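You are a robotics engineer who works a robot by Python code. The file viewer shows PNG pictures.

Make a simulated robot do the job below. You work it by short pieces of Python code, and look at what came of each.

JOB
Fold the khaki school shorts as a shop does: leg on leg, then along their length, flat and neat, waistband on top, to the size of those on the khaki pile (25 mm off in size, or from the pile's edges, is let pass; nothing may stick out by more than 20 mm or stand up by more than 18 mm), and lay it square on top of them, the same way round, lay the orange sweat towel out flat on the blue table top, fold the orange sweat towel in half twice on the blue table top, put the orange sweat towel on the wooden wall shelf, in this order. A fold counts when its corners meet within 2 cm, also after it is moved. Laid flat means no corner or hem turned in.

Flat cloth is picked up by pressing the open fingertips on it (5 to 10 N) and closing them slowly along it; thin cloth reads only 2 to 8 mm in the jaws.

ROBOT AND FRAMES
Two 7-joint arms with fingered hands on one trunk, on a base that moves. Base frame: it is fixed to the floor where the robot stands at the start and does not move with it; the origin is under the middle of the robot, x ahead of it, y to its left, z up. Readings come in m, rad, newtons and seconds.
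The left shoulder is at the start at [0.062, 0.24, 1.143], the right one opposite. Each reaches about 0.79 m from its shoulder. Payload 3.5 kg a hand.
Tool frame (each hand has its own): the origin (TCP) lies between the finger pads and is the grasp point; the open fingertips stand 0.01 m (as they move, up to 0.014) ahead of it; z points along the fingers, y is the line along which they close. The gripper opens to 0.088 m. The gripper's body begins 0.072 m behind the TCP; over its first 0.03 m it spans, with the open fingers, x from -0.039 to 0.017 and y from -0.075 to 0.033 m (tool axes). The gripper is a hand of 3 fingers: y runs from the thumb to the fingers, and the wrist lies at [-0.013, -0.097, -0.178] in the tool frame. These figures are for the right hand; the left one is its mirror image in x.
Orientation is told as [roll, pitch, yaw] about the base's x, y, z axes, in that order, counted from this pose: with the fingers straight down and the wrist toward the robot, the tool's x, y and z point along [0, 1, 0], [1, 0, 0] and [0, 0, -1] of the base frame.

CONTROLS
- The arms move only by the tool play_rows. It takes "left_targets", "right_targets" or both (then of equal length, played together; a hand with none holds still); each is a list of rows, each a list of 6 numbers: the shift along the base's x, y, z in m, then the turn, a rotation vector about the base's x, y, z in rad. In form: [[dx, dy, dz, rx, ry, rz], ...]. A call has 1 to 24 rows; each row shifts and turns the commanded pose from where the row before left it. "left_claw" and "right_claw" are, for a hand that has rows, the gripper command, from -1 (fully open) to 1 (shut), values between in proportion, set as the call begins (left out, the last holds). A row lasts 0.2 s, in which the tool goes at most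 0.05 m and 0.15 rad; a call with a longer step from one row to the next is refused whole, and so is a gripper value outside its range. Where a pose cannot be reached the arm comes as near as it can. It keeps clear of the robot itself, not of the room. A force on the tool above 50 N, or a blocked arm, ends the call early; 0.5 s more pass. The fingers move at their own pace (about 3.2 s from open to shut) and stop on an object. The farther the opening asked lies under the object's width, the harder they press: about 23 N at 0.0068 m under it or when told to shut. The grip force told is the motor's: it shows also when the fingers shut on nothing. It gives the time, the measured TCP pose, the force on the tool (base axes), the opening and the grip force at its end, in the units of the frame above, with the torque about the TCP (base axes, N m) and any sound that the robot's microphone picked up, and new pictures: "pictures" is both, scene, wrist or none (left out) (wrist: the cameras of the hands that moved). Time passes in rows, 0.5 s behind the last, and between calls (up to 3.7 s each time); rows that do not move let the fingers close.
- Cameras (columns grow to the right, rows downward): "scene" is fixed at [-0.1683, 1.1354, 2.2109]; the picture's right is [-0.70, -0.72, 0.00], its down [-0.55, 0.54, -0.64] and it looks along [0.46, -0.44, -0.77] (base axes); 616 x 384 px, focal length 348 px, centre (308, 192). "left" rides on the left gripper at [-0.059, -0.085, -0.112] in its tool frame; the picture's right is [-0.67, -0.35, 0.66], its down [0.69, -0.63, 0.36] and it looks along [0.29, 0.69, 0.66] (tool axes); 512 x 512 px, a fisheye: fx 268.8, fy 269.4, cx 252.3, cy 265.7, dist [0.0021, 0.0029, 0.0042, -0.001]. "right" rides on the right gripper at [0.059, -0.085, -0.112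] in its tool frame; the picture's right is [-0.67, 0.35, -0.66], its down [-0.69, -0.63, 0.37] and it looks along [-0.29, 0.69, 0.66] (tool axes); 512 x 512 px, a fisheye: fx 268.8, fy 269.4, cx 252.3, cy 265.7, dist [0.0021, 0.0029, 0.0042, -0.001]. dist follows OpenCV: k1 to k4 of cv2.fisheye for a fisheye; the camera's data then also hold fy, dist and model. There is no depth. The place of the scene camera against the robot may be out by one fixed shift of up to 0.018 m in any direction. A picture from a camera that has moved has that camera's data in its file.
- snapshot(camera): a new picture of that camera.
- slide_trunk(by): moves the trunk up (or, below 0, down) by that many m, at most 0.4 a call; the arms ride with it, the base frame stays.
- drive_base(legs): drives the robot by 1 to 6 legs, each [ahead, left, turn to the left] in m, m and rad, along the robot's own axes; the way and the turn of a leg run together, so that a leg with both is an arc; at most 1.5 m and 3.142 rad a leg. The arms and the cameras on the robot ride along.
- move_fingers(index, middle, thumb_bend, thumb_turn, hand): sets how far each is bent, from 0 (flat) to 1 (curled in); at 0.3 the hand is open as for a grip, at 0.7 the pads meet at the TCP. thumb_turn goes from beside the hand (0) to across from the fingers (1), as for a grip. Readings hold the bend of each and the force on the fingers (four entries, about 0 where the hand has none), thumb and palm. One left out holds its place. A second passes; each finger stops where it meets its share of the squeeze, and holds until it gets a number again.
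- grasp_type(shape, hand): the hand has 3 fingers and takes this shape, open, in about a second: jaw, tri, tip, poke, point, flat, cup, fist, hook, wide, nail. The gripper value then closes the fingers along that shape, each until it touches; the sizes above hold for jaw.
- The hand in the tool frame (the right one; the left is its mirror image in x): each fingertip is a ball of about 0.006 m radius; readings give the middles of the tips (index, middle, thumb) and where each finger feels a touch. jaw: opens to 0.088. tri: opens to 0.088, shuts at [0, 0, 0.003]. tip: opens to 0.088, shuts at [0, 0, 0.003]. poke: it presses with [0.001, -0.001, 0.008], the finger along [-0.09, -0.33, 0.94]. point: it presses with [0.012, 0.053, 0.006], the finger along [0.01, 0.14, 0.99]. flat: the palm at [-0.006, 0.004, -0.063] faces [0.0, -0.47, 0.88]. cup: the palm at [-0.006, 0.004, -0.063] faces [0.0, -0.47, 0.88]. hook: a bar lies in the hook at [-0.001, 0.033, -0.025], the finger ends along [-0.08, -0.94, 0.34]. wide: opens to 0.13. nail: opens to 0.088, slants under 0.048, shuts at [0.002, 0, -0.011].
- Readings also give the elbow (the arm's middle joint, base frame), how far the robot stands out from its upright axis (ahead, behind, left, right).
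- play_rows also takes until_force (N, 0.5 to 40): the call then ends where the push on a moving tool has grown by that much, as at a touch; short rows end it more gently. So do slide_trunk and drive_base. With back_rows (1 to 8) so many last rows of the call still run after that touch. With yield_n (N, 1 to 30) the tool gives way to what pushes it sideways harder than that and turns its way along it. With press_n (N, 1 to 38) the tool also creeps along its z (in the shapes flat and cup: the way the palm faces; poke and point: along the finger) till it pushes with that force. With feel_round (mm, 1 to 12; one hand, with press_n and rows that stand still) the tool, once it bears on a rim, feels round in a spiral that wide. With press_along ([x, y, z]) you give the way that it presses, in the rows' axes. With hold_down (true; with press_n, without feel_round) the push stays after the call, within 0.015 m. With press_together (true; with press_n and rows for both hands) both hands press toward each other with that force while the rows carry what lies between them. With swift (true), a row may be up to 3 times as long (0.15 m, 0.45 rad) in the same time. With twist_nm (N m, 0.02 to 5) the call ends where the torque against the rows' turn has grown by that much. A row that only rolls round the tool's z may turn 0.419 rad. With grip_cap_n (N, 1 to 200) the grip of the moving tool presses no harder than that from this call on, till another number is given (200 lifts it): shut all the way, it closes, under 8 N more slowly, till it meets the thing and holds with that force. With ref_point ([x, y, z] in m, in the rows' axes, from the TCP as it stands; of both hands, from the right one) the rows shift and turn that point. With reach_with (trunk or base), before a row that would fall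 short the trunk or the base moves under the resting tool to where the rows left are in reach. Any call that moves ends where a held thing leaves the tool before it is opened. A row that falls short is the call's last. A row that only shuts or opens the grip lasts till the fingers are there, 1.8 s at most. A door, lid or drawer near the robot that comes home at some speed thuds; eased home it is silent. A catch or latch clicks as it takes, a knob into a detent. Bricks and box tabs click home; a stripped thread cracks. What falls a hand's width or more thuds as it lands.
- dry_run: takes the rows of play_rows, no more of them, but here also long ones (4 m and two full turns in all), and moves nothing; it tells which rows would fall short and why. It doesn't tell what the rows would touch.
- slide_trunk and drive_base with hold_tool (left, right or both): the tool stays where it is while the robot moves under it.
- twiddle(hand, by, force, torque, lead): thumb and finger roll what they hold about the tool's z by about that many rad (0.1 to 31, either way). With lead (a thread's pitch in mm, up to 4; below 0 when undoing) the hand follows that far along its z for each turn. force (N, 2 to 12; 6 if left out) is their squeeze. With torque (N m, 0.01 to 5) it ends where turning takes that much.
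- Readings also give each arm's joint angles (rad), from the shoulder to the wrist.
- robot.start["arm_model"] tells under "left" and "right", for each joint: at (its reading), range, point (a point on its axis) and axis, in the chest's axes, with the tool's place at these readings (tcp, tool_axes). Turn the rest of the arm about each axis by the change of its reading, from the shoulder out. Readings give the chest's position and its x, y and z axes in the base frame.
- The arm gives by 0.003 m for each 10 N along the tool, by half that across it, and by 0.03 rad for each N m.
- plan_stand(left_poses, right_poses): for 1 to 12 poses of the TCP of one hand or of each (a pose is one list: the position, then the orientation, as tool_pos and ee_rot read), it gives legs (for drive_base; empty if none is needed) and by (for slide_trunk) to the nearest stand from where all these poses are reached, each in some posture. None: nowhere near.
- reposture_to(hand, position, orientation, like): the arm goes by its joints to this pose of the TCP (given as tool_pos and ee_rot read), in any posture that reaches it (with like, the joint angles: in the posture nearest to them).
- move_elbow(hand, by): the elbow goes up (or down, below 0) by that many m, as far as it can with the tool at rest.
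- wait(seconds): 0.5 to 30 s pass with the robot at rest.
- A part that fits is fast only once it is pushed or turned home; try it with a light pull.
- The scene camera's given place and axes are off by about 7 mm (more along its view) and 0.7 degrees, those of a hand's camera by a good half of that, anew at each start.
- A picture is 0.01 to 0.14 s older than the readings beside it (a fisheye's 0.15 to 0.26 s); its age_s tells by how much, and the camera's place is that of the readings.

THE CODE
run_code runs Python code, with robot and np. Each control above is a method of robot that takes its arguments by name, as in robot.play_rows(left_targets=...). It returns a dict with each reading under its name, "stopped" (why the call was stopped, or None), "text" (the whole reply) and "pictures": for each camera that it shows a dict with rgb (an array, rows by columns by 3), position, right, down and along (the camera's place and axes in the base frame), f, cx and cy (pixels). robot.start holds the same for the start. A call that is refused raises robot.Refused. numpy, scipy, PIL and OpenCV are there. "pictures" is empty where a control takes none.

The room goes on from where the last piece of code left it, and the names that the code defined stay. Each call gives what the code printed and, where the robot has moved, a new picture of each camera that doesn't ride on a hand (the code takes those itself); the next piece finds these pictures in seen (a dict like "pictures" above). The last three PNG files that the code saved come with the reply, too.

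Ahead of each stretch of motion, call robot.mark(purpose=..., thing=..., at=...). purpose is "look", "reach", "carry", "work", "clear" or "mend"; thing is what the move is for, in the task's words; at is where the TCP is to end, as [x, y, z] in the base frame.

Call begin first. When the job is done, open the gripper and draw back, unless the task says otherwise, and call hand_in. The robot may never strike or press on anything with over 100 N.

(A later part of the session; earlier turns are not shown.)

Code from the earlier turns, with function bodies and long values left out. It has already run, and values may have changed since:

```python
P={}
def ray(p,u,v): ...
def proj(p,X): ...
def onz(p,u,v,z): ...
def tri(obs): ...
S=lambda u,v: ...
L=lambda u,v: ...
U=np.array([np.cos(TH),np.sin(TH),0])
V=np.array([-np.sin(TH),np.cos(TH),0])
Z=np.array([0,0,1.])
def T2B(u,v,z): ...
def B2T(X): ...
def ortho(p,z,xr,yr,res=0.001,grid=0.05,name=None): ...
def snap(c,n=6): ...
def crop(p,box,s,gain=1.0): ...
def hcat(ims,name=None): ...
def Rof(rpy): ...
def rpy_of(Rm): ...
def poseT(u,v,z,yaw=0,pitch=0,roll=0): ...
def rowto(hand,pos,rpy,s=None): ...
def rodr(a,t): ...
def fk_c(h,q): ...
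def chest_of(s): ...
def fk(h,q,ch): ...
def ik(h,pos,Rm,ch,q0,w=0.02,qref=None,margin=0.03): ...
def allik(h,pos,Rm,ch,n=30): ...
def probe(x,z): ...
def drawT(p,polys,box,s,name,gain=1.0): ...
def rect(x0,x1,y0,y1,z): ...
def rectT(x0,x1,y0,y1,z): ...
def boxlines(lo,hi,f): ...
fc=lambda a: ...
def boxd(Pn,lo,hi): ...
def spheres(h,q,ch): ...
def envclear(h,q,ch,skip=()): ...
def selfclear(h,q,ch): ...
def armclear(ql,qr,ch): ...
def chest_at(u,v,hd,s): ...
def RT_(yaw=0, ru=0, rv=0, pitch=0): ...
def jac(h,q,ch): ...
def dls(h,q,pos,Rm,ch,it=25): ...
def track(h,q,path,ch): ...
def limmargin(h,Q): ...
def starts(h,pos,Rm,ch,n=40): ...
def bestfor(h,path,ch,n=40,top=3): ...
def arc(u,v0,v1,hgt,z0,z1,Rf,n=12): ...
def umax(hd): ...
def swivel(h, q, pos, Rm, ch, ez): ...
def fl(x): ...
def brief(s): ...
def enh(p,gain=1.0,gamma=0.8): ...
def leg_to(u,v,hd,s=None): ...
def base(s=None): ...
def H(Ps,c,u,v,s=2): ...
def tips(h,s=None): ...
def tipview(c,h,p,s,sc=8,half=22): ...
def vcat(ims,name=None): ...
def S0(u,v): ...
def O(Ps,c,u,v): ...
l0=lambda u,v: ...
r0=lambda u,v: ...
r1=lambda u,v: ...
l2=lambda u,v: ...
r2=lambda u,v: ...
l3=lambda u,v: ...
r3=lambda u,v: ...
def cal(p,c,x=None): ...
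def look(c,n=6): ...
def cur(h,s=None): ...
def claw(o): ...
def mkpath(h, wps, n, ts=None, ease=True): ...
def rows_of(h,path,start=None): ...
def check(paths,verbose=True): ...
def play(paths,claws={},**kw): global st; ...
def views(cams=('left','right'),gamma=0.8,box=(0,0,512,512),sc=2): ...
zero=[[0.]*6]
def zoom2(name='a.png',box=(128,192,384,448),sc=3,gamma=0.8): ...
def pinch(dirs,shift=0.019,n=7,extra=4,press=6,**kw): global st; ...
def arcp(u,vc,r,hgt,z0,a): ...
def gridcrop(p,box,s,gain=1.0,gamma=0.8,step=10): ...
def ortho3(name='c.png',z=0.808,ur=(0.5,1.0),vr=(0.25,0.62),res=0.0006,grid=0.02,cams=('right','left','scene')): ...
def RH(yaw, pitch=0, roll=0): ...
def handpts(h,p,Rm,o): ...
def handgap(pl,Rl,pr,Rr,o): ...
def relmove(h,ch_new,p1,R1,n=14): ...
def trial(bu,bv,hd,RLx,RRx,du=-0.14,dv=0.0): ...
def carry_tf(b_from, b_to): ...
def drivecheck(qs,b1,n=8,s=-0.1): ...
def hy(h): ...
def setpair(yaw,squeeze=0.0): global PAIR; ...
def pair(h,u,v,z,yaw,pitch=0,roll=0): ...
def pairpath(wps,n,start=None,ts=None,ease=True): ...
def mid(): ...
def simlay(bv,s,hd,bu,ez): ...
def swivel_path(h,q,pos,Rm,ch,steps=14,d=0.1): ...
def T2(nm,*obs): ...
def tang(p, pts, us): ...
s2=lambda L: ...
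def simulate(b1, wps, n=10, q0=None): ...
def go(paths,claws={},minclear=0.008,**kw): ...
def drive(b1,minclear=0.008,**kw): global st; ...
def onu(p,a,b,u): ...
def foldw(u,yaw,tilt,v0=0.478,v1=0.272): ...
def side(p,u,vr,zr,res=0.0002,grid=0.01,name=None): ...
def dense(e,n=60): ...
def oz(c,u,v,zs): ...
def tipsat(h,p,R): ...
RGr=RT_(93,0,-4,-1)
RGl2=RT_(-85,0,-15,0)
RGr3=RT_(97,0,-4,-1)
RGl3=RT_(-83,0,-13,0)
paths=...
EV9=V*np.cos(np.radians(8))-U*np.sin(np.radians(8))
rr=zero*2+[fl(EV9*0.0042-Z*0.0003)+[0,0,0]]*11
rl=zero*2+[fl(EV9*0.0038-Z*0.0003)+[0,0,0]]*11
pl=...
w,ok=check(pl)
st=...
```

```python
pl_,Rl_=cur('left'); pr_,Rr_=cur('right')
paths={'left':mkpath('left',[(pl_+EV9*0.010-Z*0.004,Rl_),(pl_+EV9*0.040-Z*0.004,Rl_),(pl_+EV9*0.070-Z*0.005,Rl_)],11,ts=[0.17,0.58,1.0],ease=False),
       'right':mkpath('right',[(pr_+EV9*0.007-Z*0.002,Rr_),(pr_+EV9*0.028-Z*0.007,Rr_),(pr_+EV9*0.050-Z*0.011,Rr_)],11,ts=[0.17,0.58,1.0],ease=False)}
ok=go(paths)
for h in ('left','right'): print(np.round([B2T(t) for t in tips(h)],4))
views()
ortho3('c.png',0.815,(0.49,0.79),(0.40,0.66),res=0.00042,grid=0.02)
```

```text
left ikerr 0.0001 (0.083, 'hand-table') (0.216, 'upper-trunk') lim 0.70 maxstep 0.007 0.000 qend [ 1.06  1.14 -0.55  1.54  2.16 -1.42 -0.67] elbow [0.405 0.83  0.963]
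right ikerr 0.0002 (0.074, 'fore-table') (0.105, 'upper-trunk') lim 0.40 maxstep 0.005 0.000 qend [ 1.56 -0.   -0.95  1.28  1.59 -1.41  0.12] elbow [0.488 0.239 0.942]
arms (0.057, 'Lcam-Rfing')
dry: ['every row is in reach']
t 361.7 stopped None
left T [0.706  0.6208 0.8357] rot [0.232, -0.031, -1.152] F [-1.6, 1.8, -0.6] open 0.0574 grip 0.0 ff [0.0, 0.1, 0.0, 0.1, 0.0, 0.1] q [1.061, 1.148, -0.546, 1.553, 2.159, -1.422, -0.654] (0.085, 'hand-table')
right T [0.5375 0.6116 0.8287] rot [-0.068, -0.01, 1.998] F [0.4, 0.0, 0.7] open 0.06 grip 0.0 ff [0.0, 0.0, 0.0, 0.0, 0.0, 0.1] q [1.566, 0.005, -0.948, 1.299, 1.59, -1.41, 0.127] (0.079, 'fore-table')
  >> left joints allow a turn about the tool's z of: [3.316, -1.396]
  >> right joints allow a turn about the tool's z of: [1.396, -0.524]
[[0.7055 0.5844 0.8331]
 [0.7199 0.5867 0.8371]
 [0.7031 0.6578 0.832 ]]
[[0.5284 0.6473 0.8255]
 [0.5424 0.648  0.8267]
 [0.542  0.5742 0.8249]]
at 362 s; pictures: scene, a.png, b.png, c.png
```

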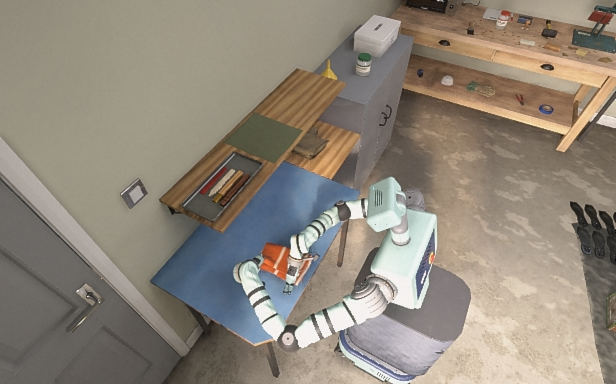

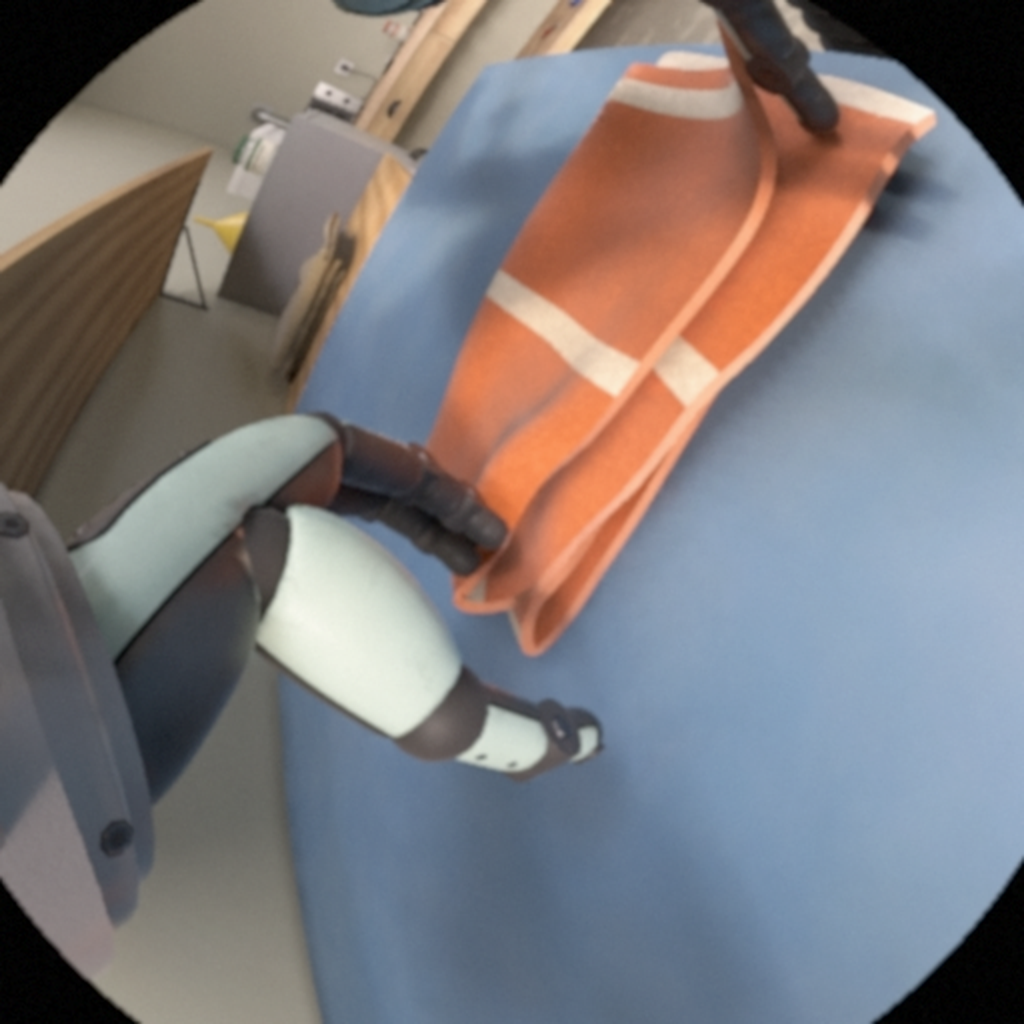

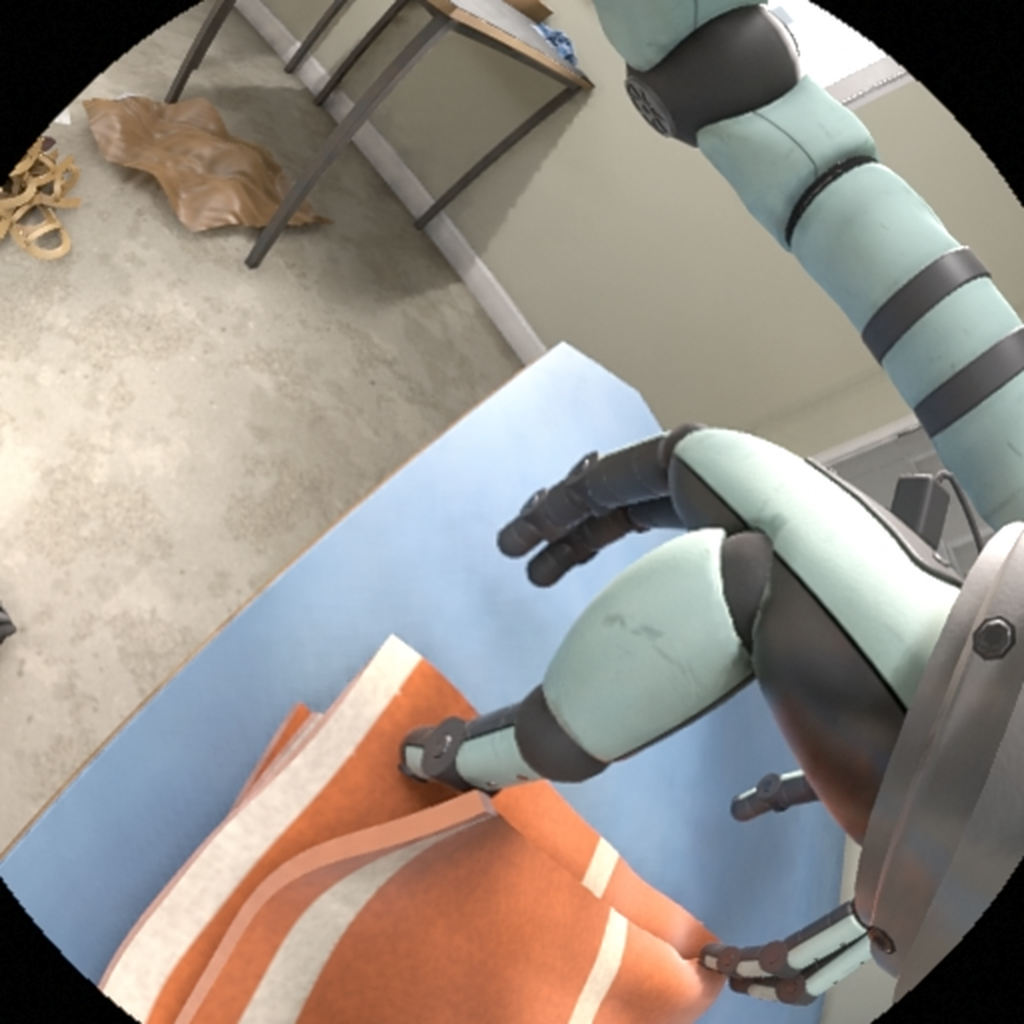

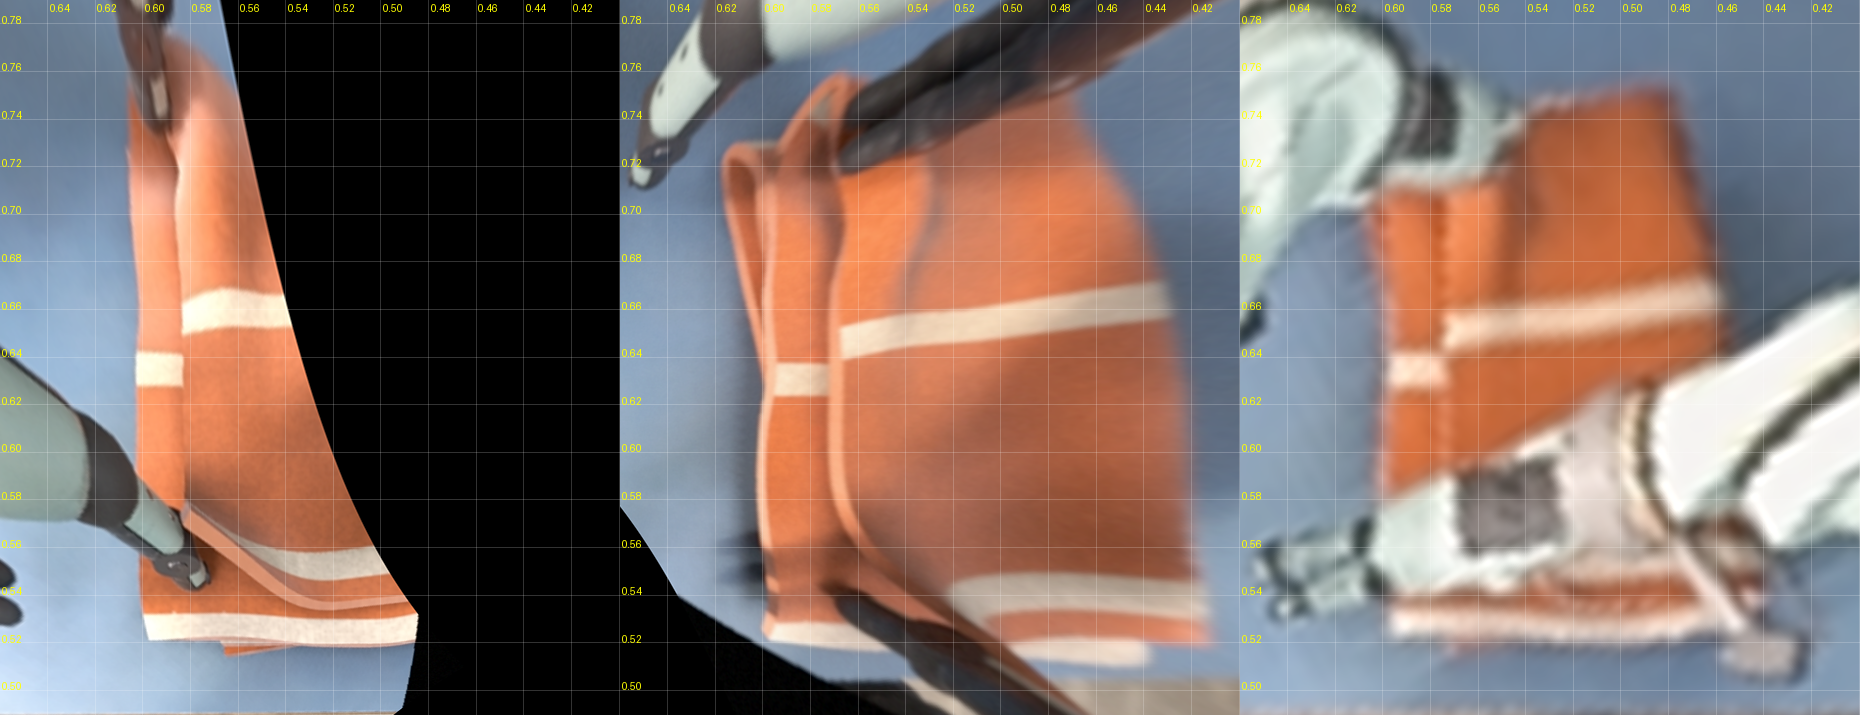

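```python
X=T2('inner moving corner',H(P,'left',934,116),H(P,'right',392,637))
X=T2('inner mid stripe near side',H(P,'left',716,372),H(P,'right',602,838))
X=T2('outer mid stripe far side',H(P,'left',618,396),H(P,'right',627,918))
X=T2('outer corner',H(P,'left',719,15),H(P,'right',492,808))
X=T2('crease end',H(P,'left',455,598),H(P,'right',722,985))
oz('right',151,352,(0.804,)); oz('right',159,357,(0.808,0.812)); oz('left',266,327,(0.805,0.81,0.815))
oz('left',329,30,(0.81,0.82,0.825)); oz('left',314,33,(0.815,0.825,0.83))
hcat([gridcrop(P['right'],(40,300,280,512),4),gridcrop(P['left'],(295,0,480,130),5)],'a.png')
gridcrop(P['left'],(205,220,345,345),7).save('b.png')
print(B2T(P['left']['position']),B2T(P['right']['position']))
```

```text
inner moving corner [0.522 0.598 0.814] [0. 0.]
inner mid stripe near side [0.624 0.599 0.82 ] [0.0004 0.0004]
outer mid stripe far side [0.649 0.579 0.824] [0.0002 0.0002]
outer corner [0.54  0.559 0.862] [0.0007 0.0007]
crease end [0.744 0.58  0.826] [0.0003 0.0003]
right (151, 352) [(np.float64(0.5188), np.float64(0.5697), np.float64(0.804))]
right (159, 357) [(np.float64(0.5224), np.float64(0.5695), np.float64(0.808)), (np.float64(0.5212), np.float64(0.568), np.float64(0.812))]
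left (266, 327) [(np.float64(0.736), np.float64(0.608), np.float64(0.805)), (np.float64(0.7311), np.float64(0.6118), np.float64(0.81)), (np.float64(0.7261), np.float64(0.6155), np.float64(0.815))]
left (329, 30) [(np.float64(0.5129), np.float64(0.4272), np.float64(0.81)), (np.float64(0.5217), np.float64(0.4505), np.float64(0.82)), (np.float64(0.5261), np.float64(0.4621), np.float64(0.825))]
left (314, 33) [(np.float64(0.522), np.float64(0.4123), np.float64(0.815)), (np.float64(0.5304), np.float64(0.438), np.float64(0.825)), (np.float64(0.5346), np.float64(0.4508), np.float64(0.83))]
[0.616  0.6986 0.9264] [0.4842 0.5234 0.9321]
at 362 s; pictures: a.png, b.png
```

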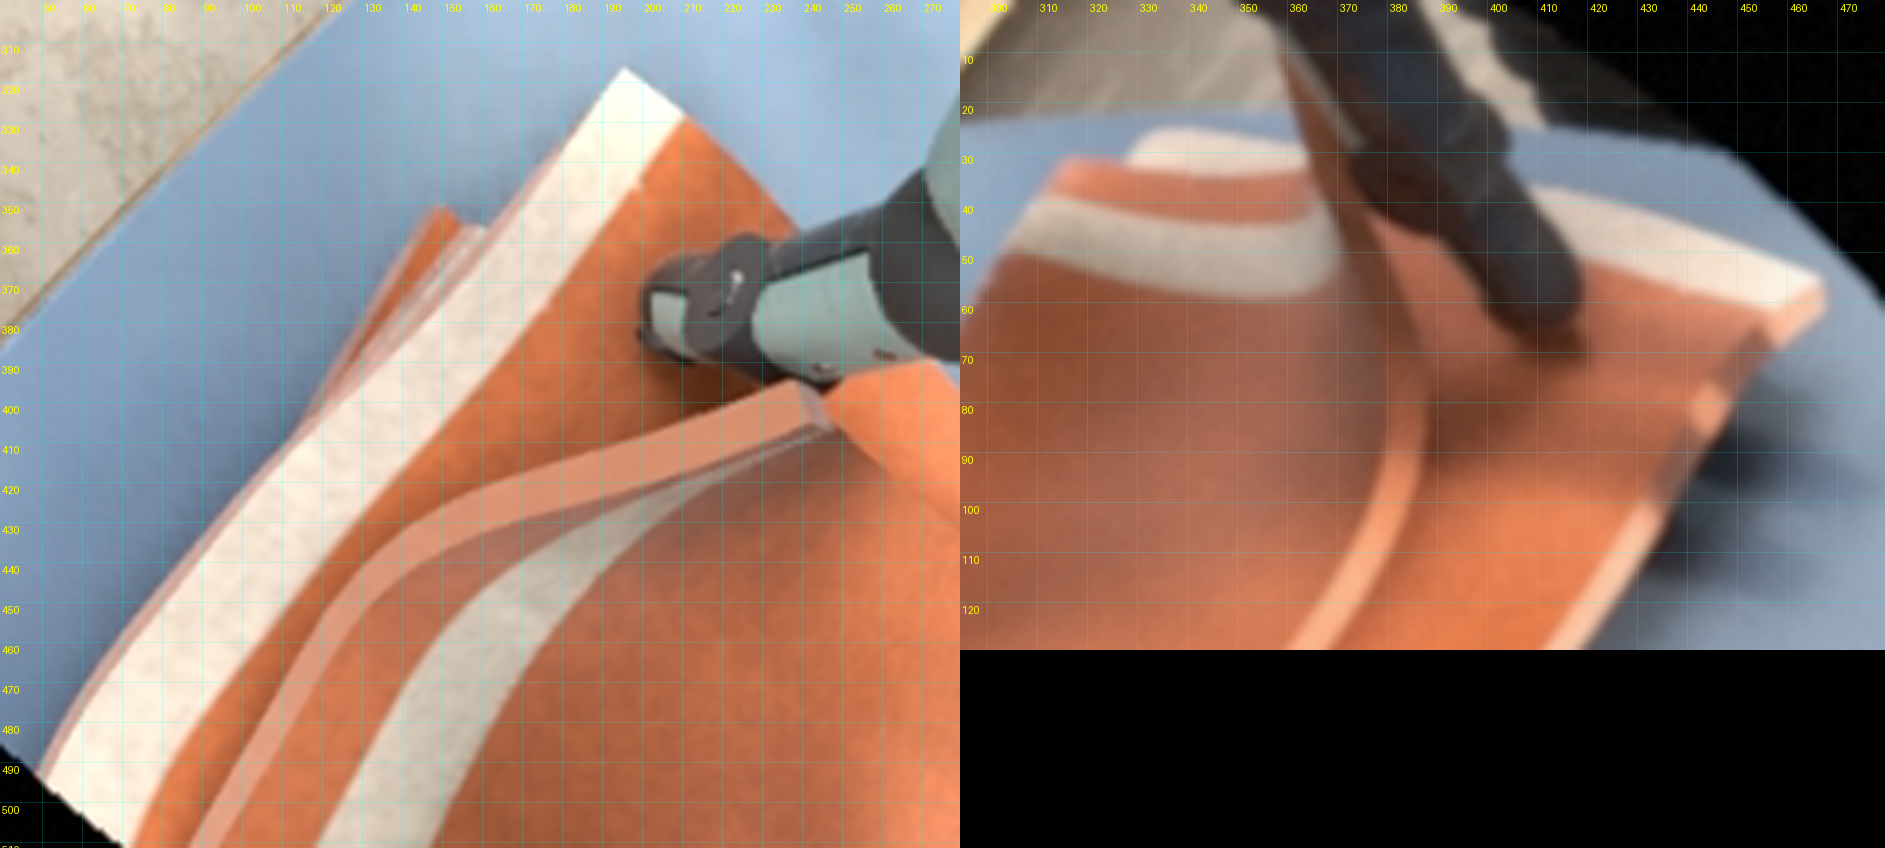

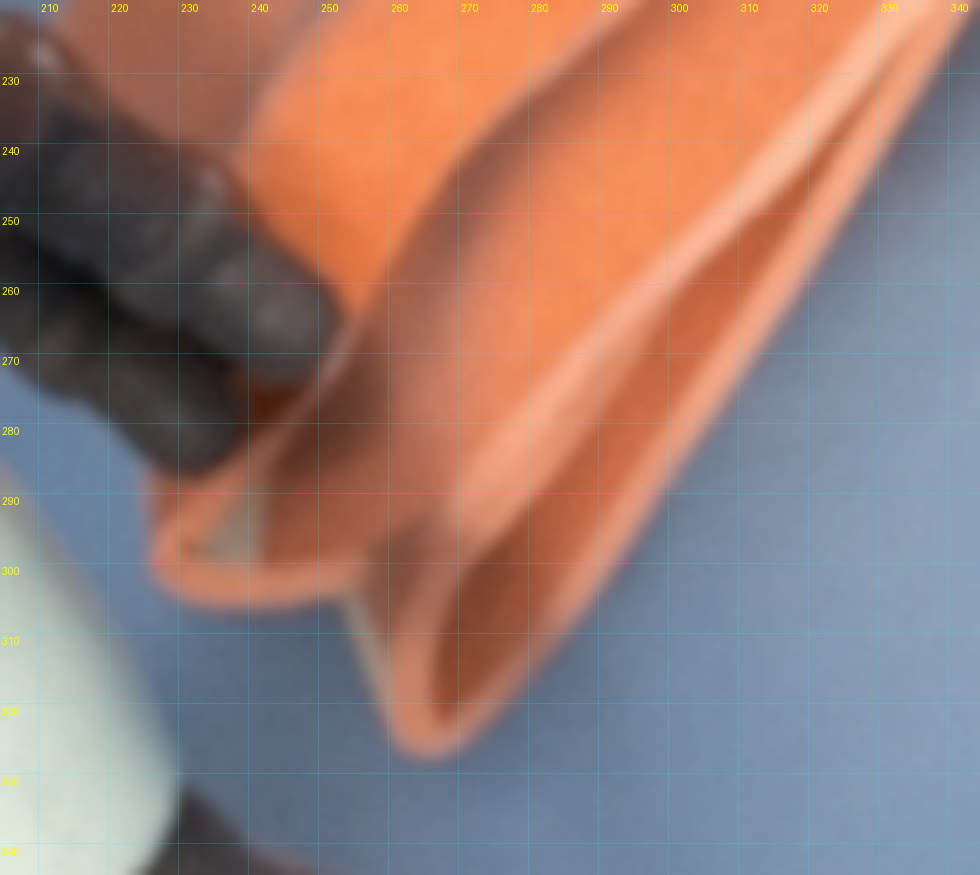

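```python
import inspect
views()
brief(st)
```

```text
t 361.7 stopped None
left T [0.706  0.6208 0.8357] rot [0.232, -0.031, -1.152] F [-1.6, 1.8, -0.6] open 0.0574 grip 0.0 ff [0.0, 0.1, 0.0, 0.1, 0.0, 0.1] q [1.061, 1.148, -0.546, 1.553, 2.159, -1.422, -0.654] (0.085, 'hand-table')
right T [0.5375 0.6116 0.8287] rot [-0.068, -0.01, 1.998] F [0.4, 0.0, 0.7] open 0.06 grip 0.0 ff [0.0, 0.0, 0.0, 0.0, 0.0, 0.1] q [1.566, 0.005, -0.948, 1.299, 1.59, -1.41, 0.127] (0.079, 'fore-table')
  >> left joints allow a turn about the tool's z of: [3.316, -1.396]
  >> right joints allow a turn about the tool's z of: [1.396, -0.524]
at 362 s; pictures: a.png, b.png
```

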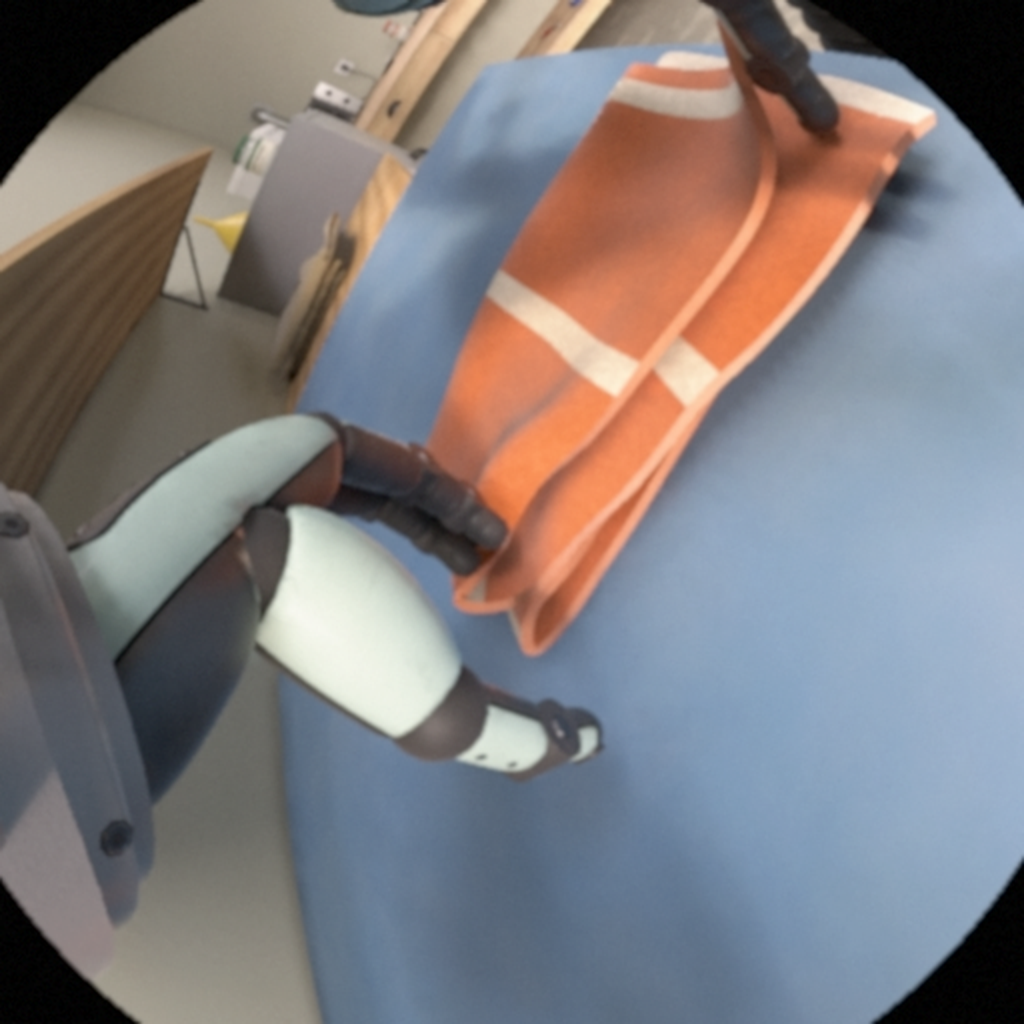

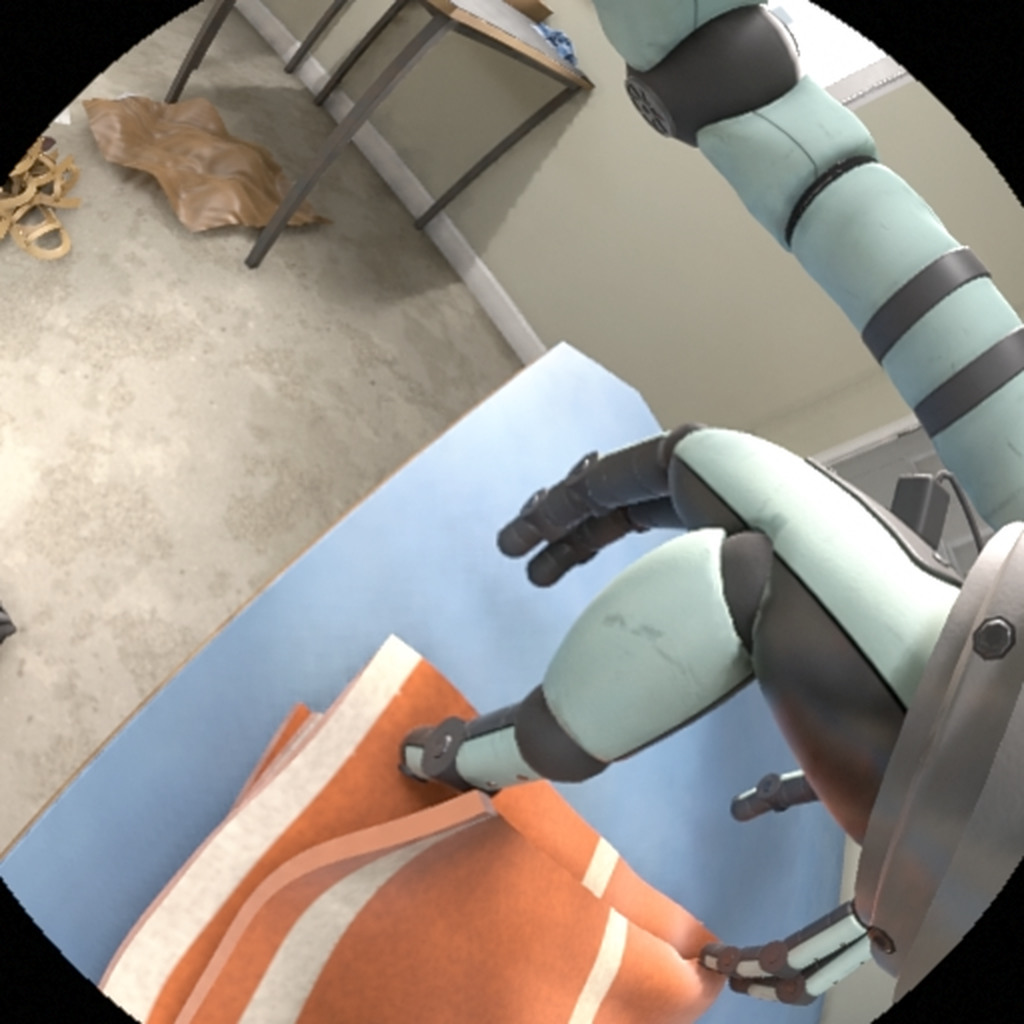

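```python
P['scene']=look('scene',6)
ortho(enh(P['left'],1,0.8),0.816,(0.49,0.79),(0.41,0.67),res=0.0003,grid=0.02,name='a.png')
ortho(enh(P['right'],1,0.9),0.812,(0.49,0.79),(0.41,0.67),res=0.0003,grid=0.02,name='b.png')
ortho(enh(P['scene'],1,0.9),0.814,(0.45,0.85),(0.35,0.75),res=0.0005,grid=0.02,name='c.png')
for h in ('left','right'): print(h,np.round([B2T(t) for t in tips(h)],4), np.round(B2T(np.array(P[h]['position'])),3))
```

```text
left [[0.7055 0.5844 0.8331]
 [0.7199 0.5867 0.8371]
 [0.7031 0.6578 0.832 ]] [0.616 0.699 0.926]
right [[0.5284 0.6473 0.8255]
 [0.5424 0.648  0.8267]
 [0.542  0.5742 0.8249]] [0.484 0.523 0.932]
at 362 s; pictures: a.png, b.png, c.png
```

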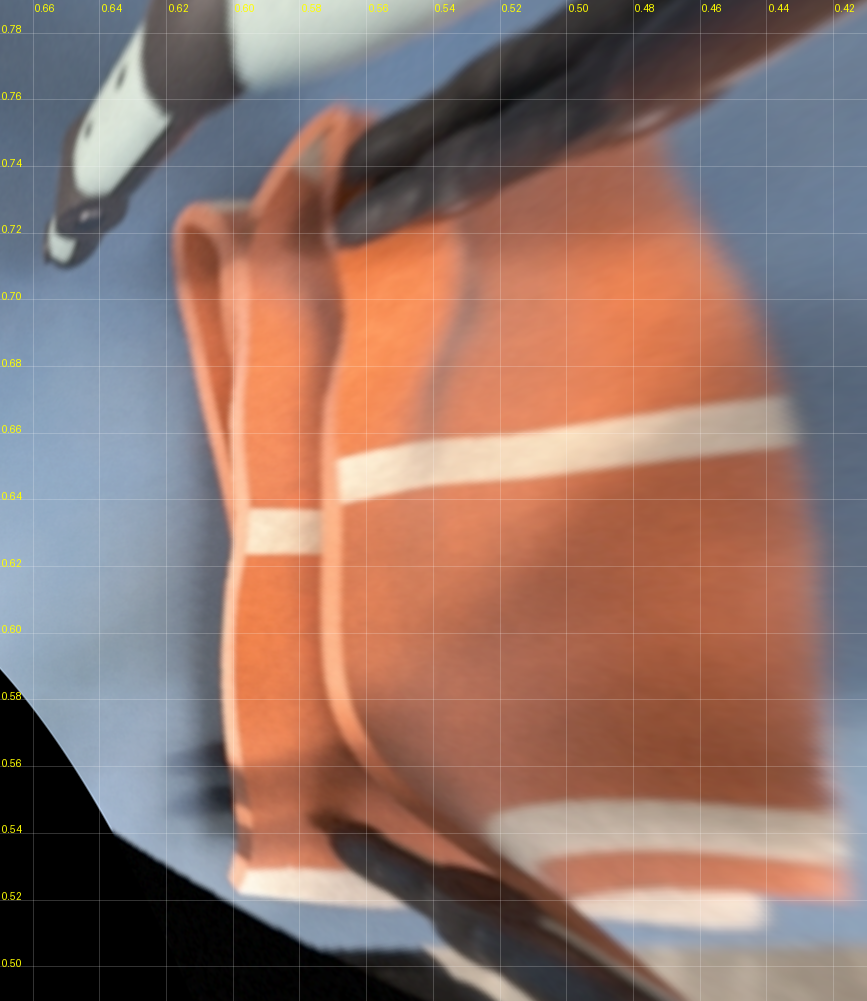

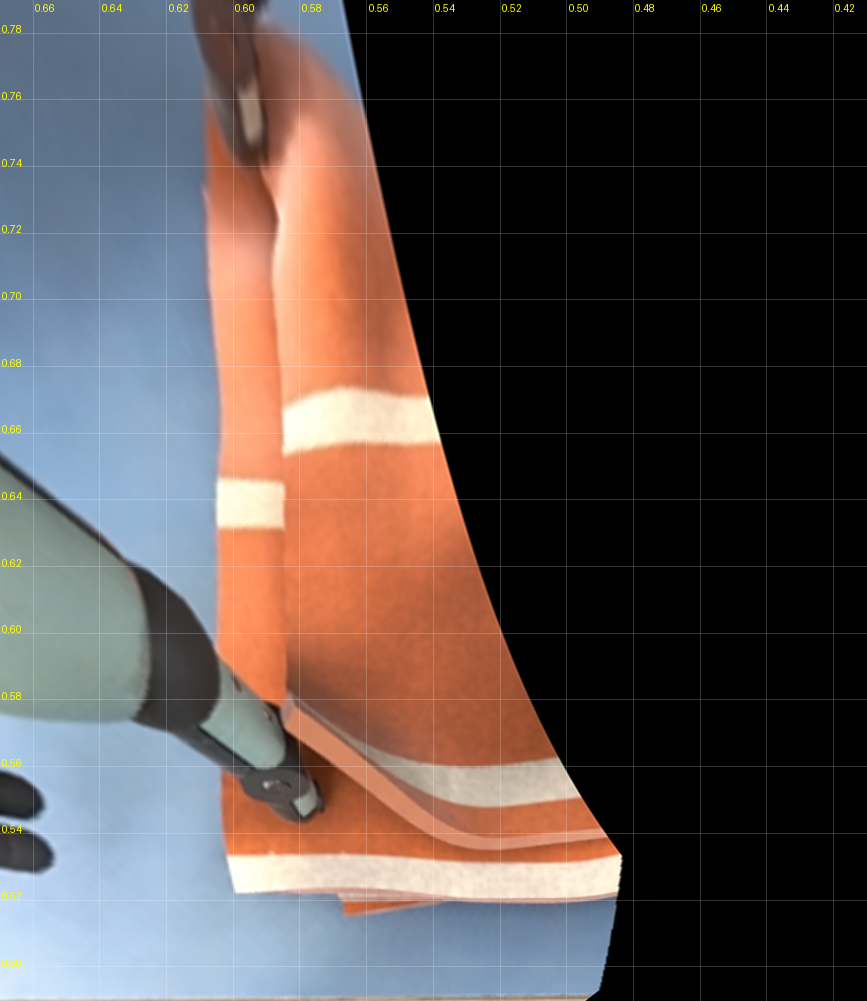

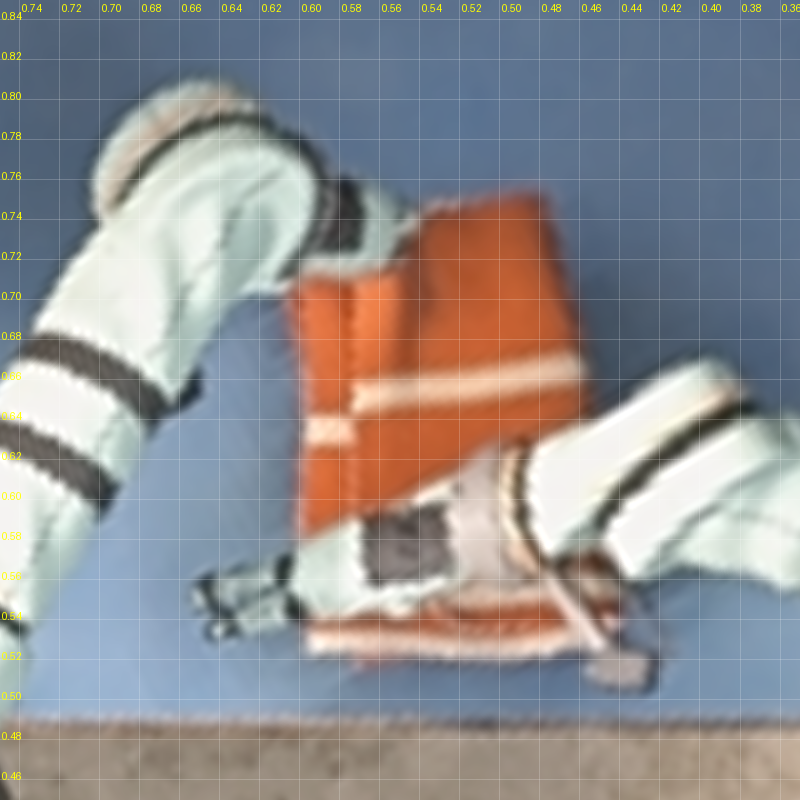

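```python
P['left']=look('left',10)
gridcrop(P['left'],(205,225,325,345),8).save('a.png')
gridcrop(P['left'],(300,0,490,150),5).save('b.png')
P['right']=look('right',10)
gridcrop(P['right'],(330,430,420,512),10).save('c.png')
```

```text
at 362 s; pictures: a.png, b.png, c.png
```

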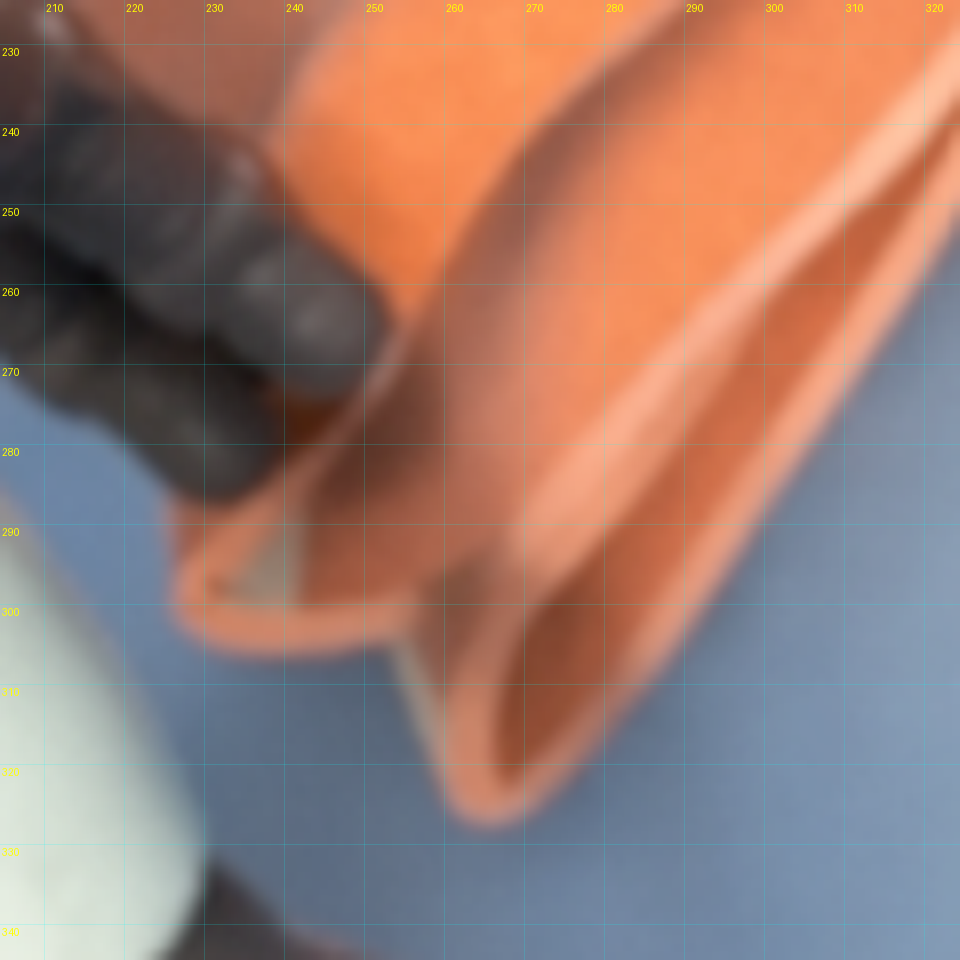

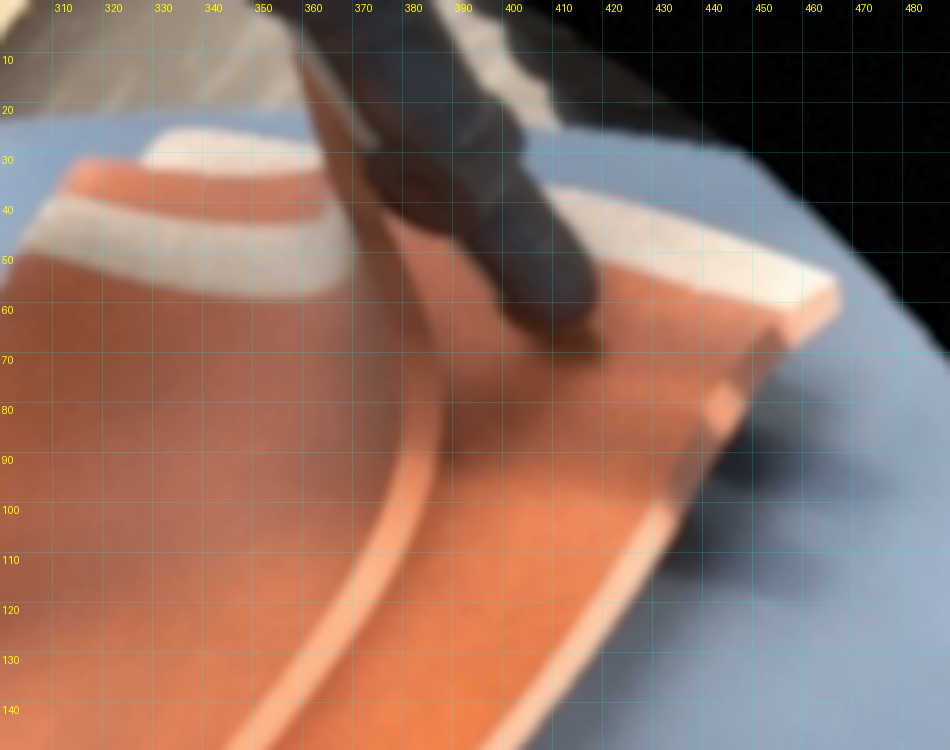

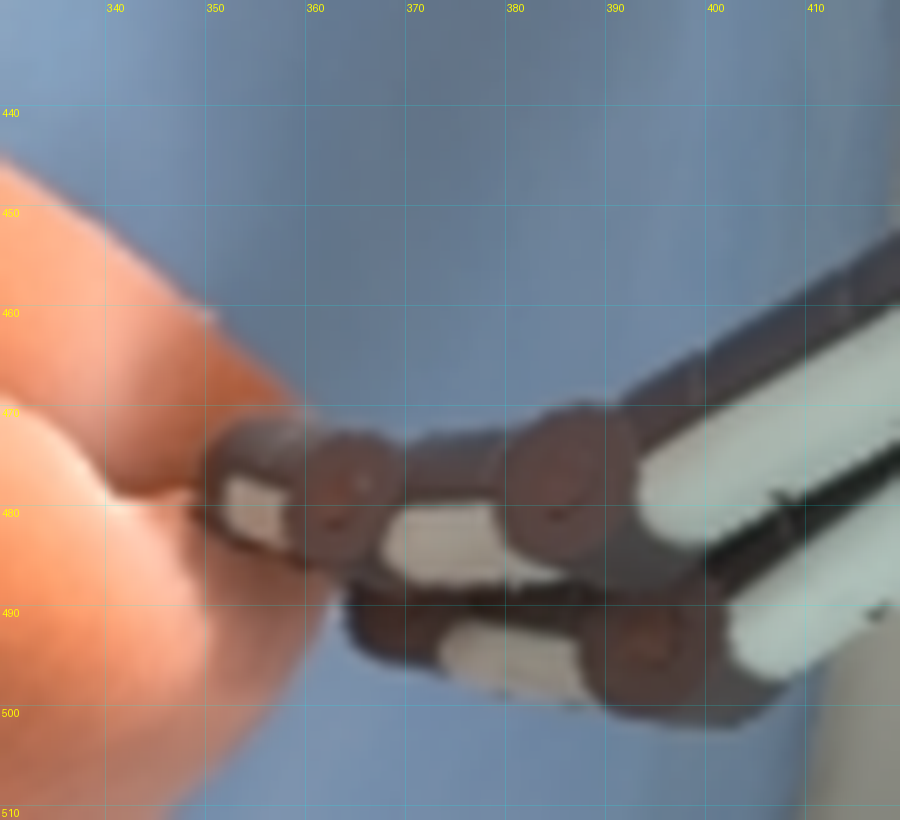

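```python
pl,Rl=cur('left'); pr,Rr=cur('right')
print(np.round(EV9,3))
RGl4=RT_(-83,0,-10,0)
pl1=pl+0.012*U-0.004*V+0.012*Z
pl2=pl+0.0135*U-0.019*V+0.004*Z
pr1=pr+0.010*V+0.02*Z
pr2=pr+0.002*U+0.002*V+0.05*Z
paths={'left':mkpath('left',[(pl1,RGl4),(pl2,RGl4)],6),'right':mkpath('right',[(pr1,RGr3),(pr2,RT_(97,-4,-4,-1))],6)}
print(np.round([B2T(t) for t in tipsat('left',pl2,RGl4)],4))
robot.mark(purpose='mend',thing='orange sweat towel: take the top half again by its corners',at=fl(pr2))
if go(paths): views()
```

```text
[-0.429  0.903  0.   ]
[[0.719  0.5654 0.8371]
 [0.7335 0.5677 0.8401]
 [0.7162 0.6388 0.8363]]
left ikerr 0.0003 (0.072, 'wrist-shelf') (0.219, 'upper-trunk') lim 0.65 maxstep 0.008 0.020 qend [ 1.16  1.08 -0.61  1.45  2.18 -1.49 -0.6 ] elbow [0.429 0.81  0.966]
right ikerr 0.0004 (0.084, 'fore-table') (0.099, 'upper-trunk') lim 0.37 maxstep 0.011 0.022 qend [ 1.72 -0.02 -0.91  1.21  1.72 -1.54  0.2 ] elbow [0.494 0.257 0.987]
arms (0.057, 'Lcam-Rfing')
dry: ['every row is in reach']
t 363.3 stopped None
left T [0.7195 0.6019 0.8399] rot [0.171, -0.021, -1.145] F [-1.3, 1.2, 2.1] open 0.0574 grip 0.1 ff [0.0, 0.0, 0.0, 0.0, 0.1, 0.0] q [1.168, 1.082, -0.611, 1.459, 2.182, -1.494, -0.586] (0.072, 'wrist-shelf')
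right T [0.5392 0.6132 0.8785] rot [-0.063, 0.061, 1.991] F [-0.1, 0.9, -1.0] open 0.06 grip 0.0 ff [0.0, 0.1, 0.1, 0.0, 0.0, 0.1] q [1.745, 0.012, -0.951, 1.236, 1.749, -1.499, 0.208] (0.13, 'hand-table')
  >> left joints allow a turn about the tool's z of: [3.142, -1.047]
  >> right joints allow a turn about the tool's z of: [1.222, -0.349]
at 363 s; pictures: scene, a.png, b.png
```

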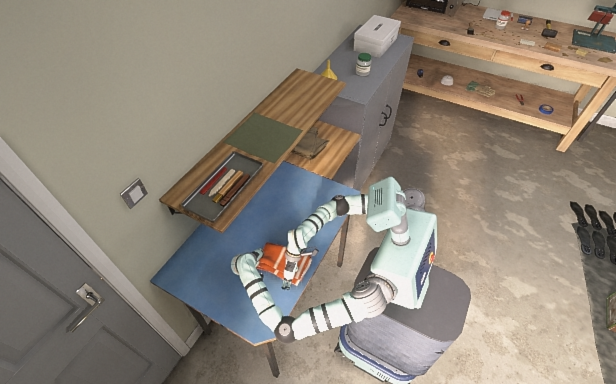

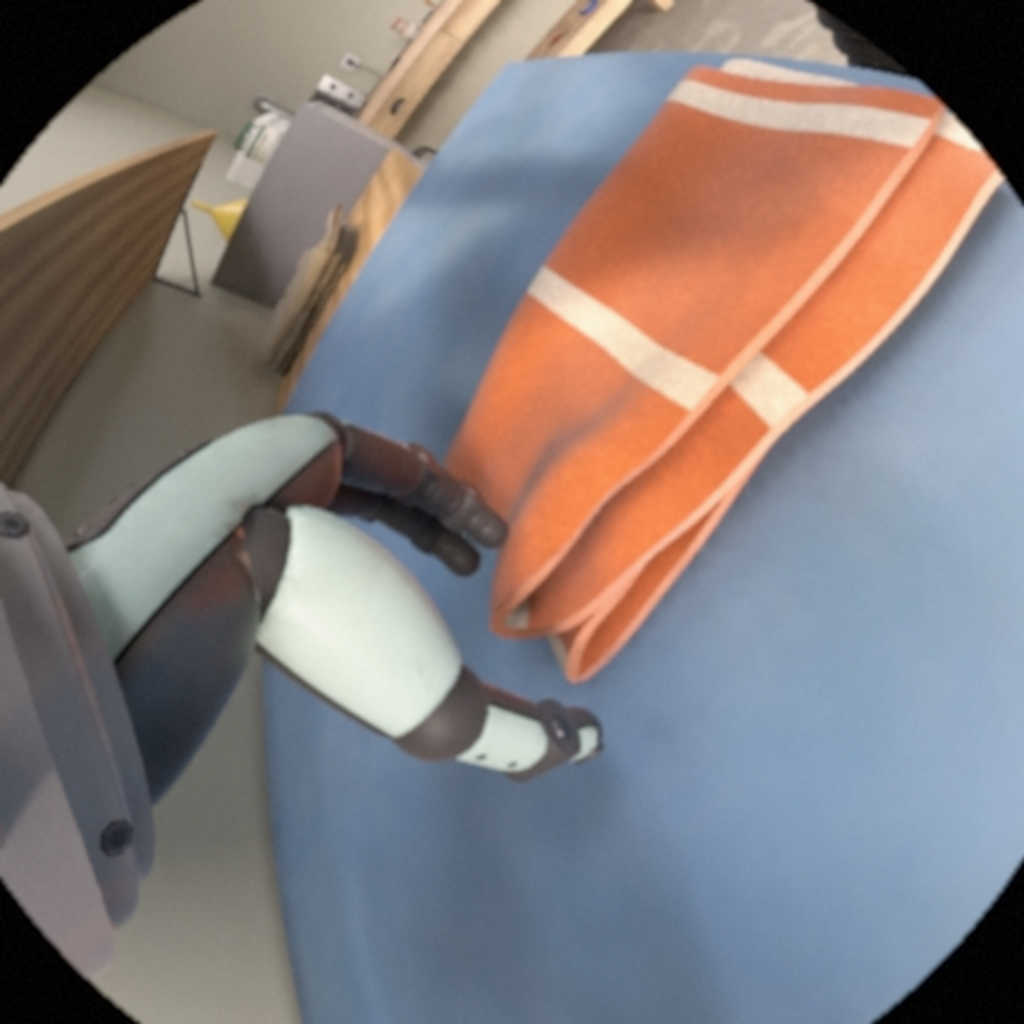

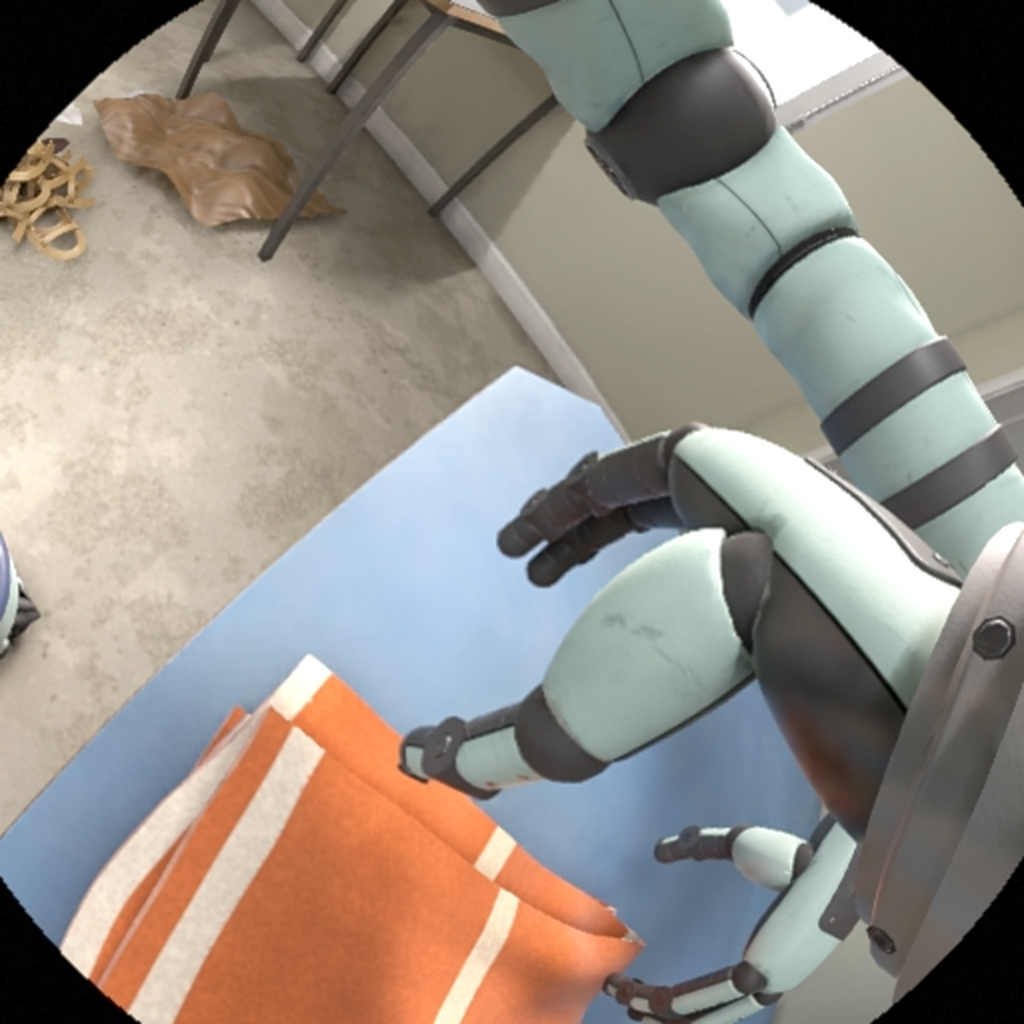

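```python
P['left']=look('left',10); P['right']=look('right',10)
hcat([gridcrop(P['left'],(225,265,325,355),6),gridcrop(P['right'],(270,430,340,500),8)],'a.png')
hcat([gridcrop(P['left'],(430,20,512,120),6),gridcrop(P['right'],(90,310,190,410),6)],'b.png')
ortho3('c.png',0.815,(0.49,0.79),(0.42,0.64),0.0004,0.02)
```

```text
at 363 s; pictures: a.png, b.png, c.png
```

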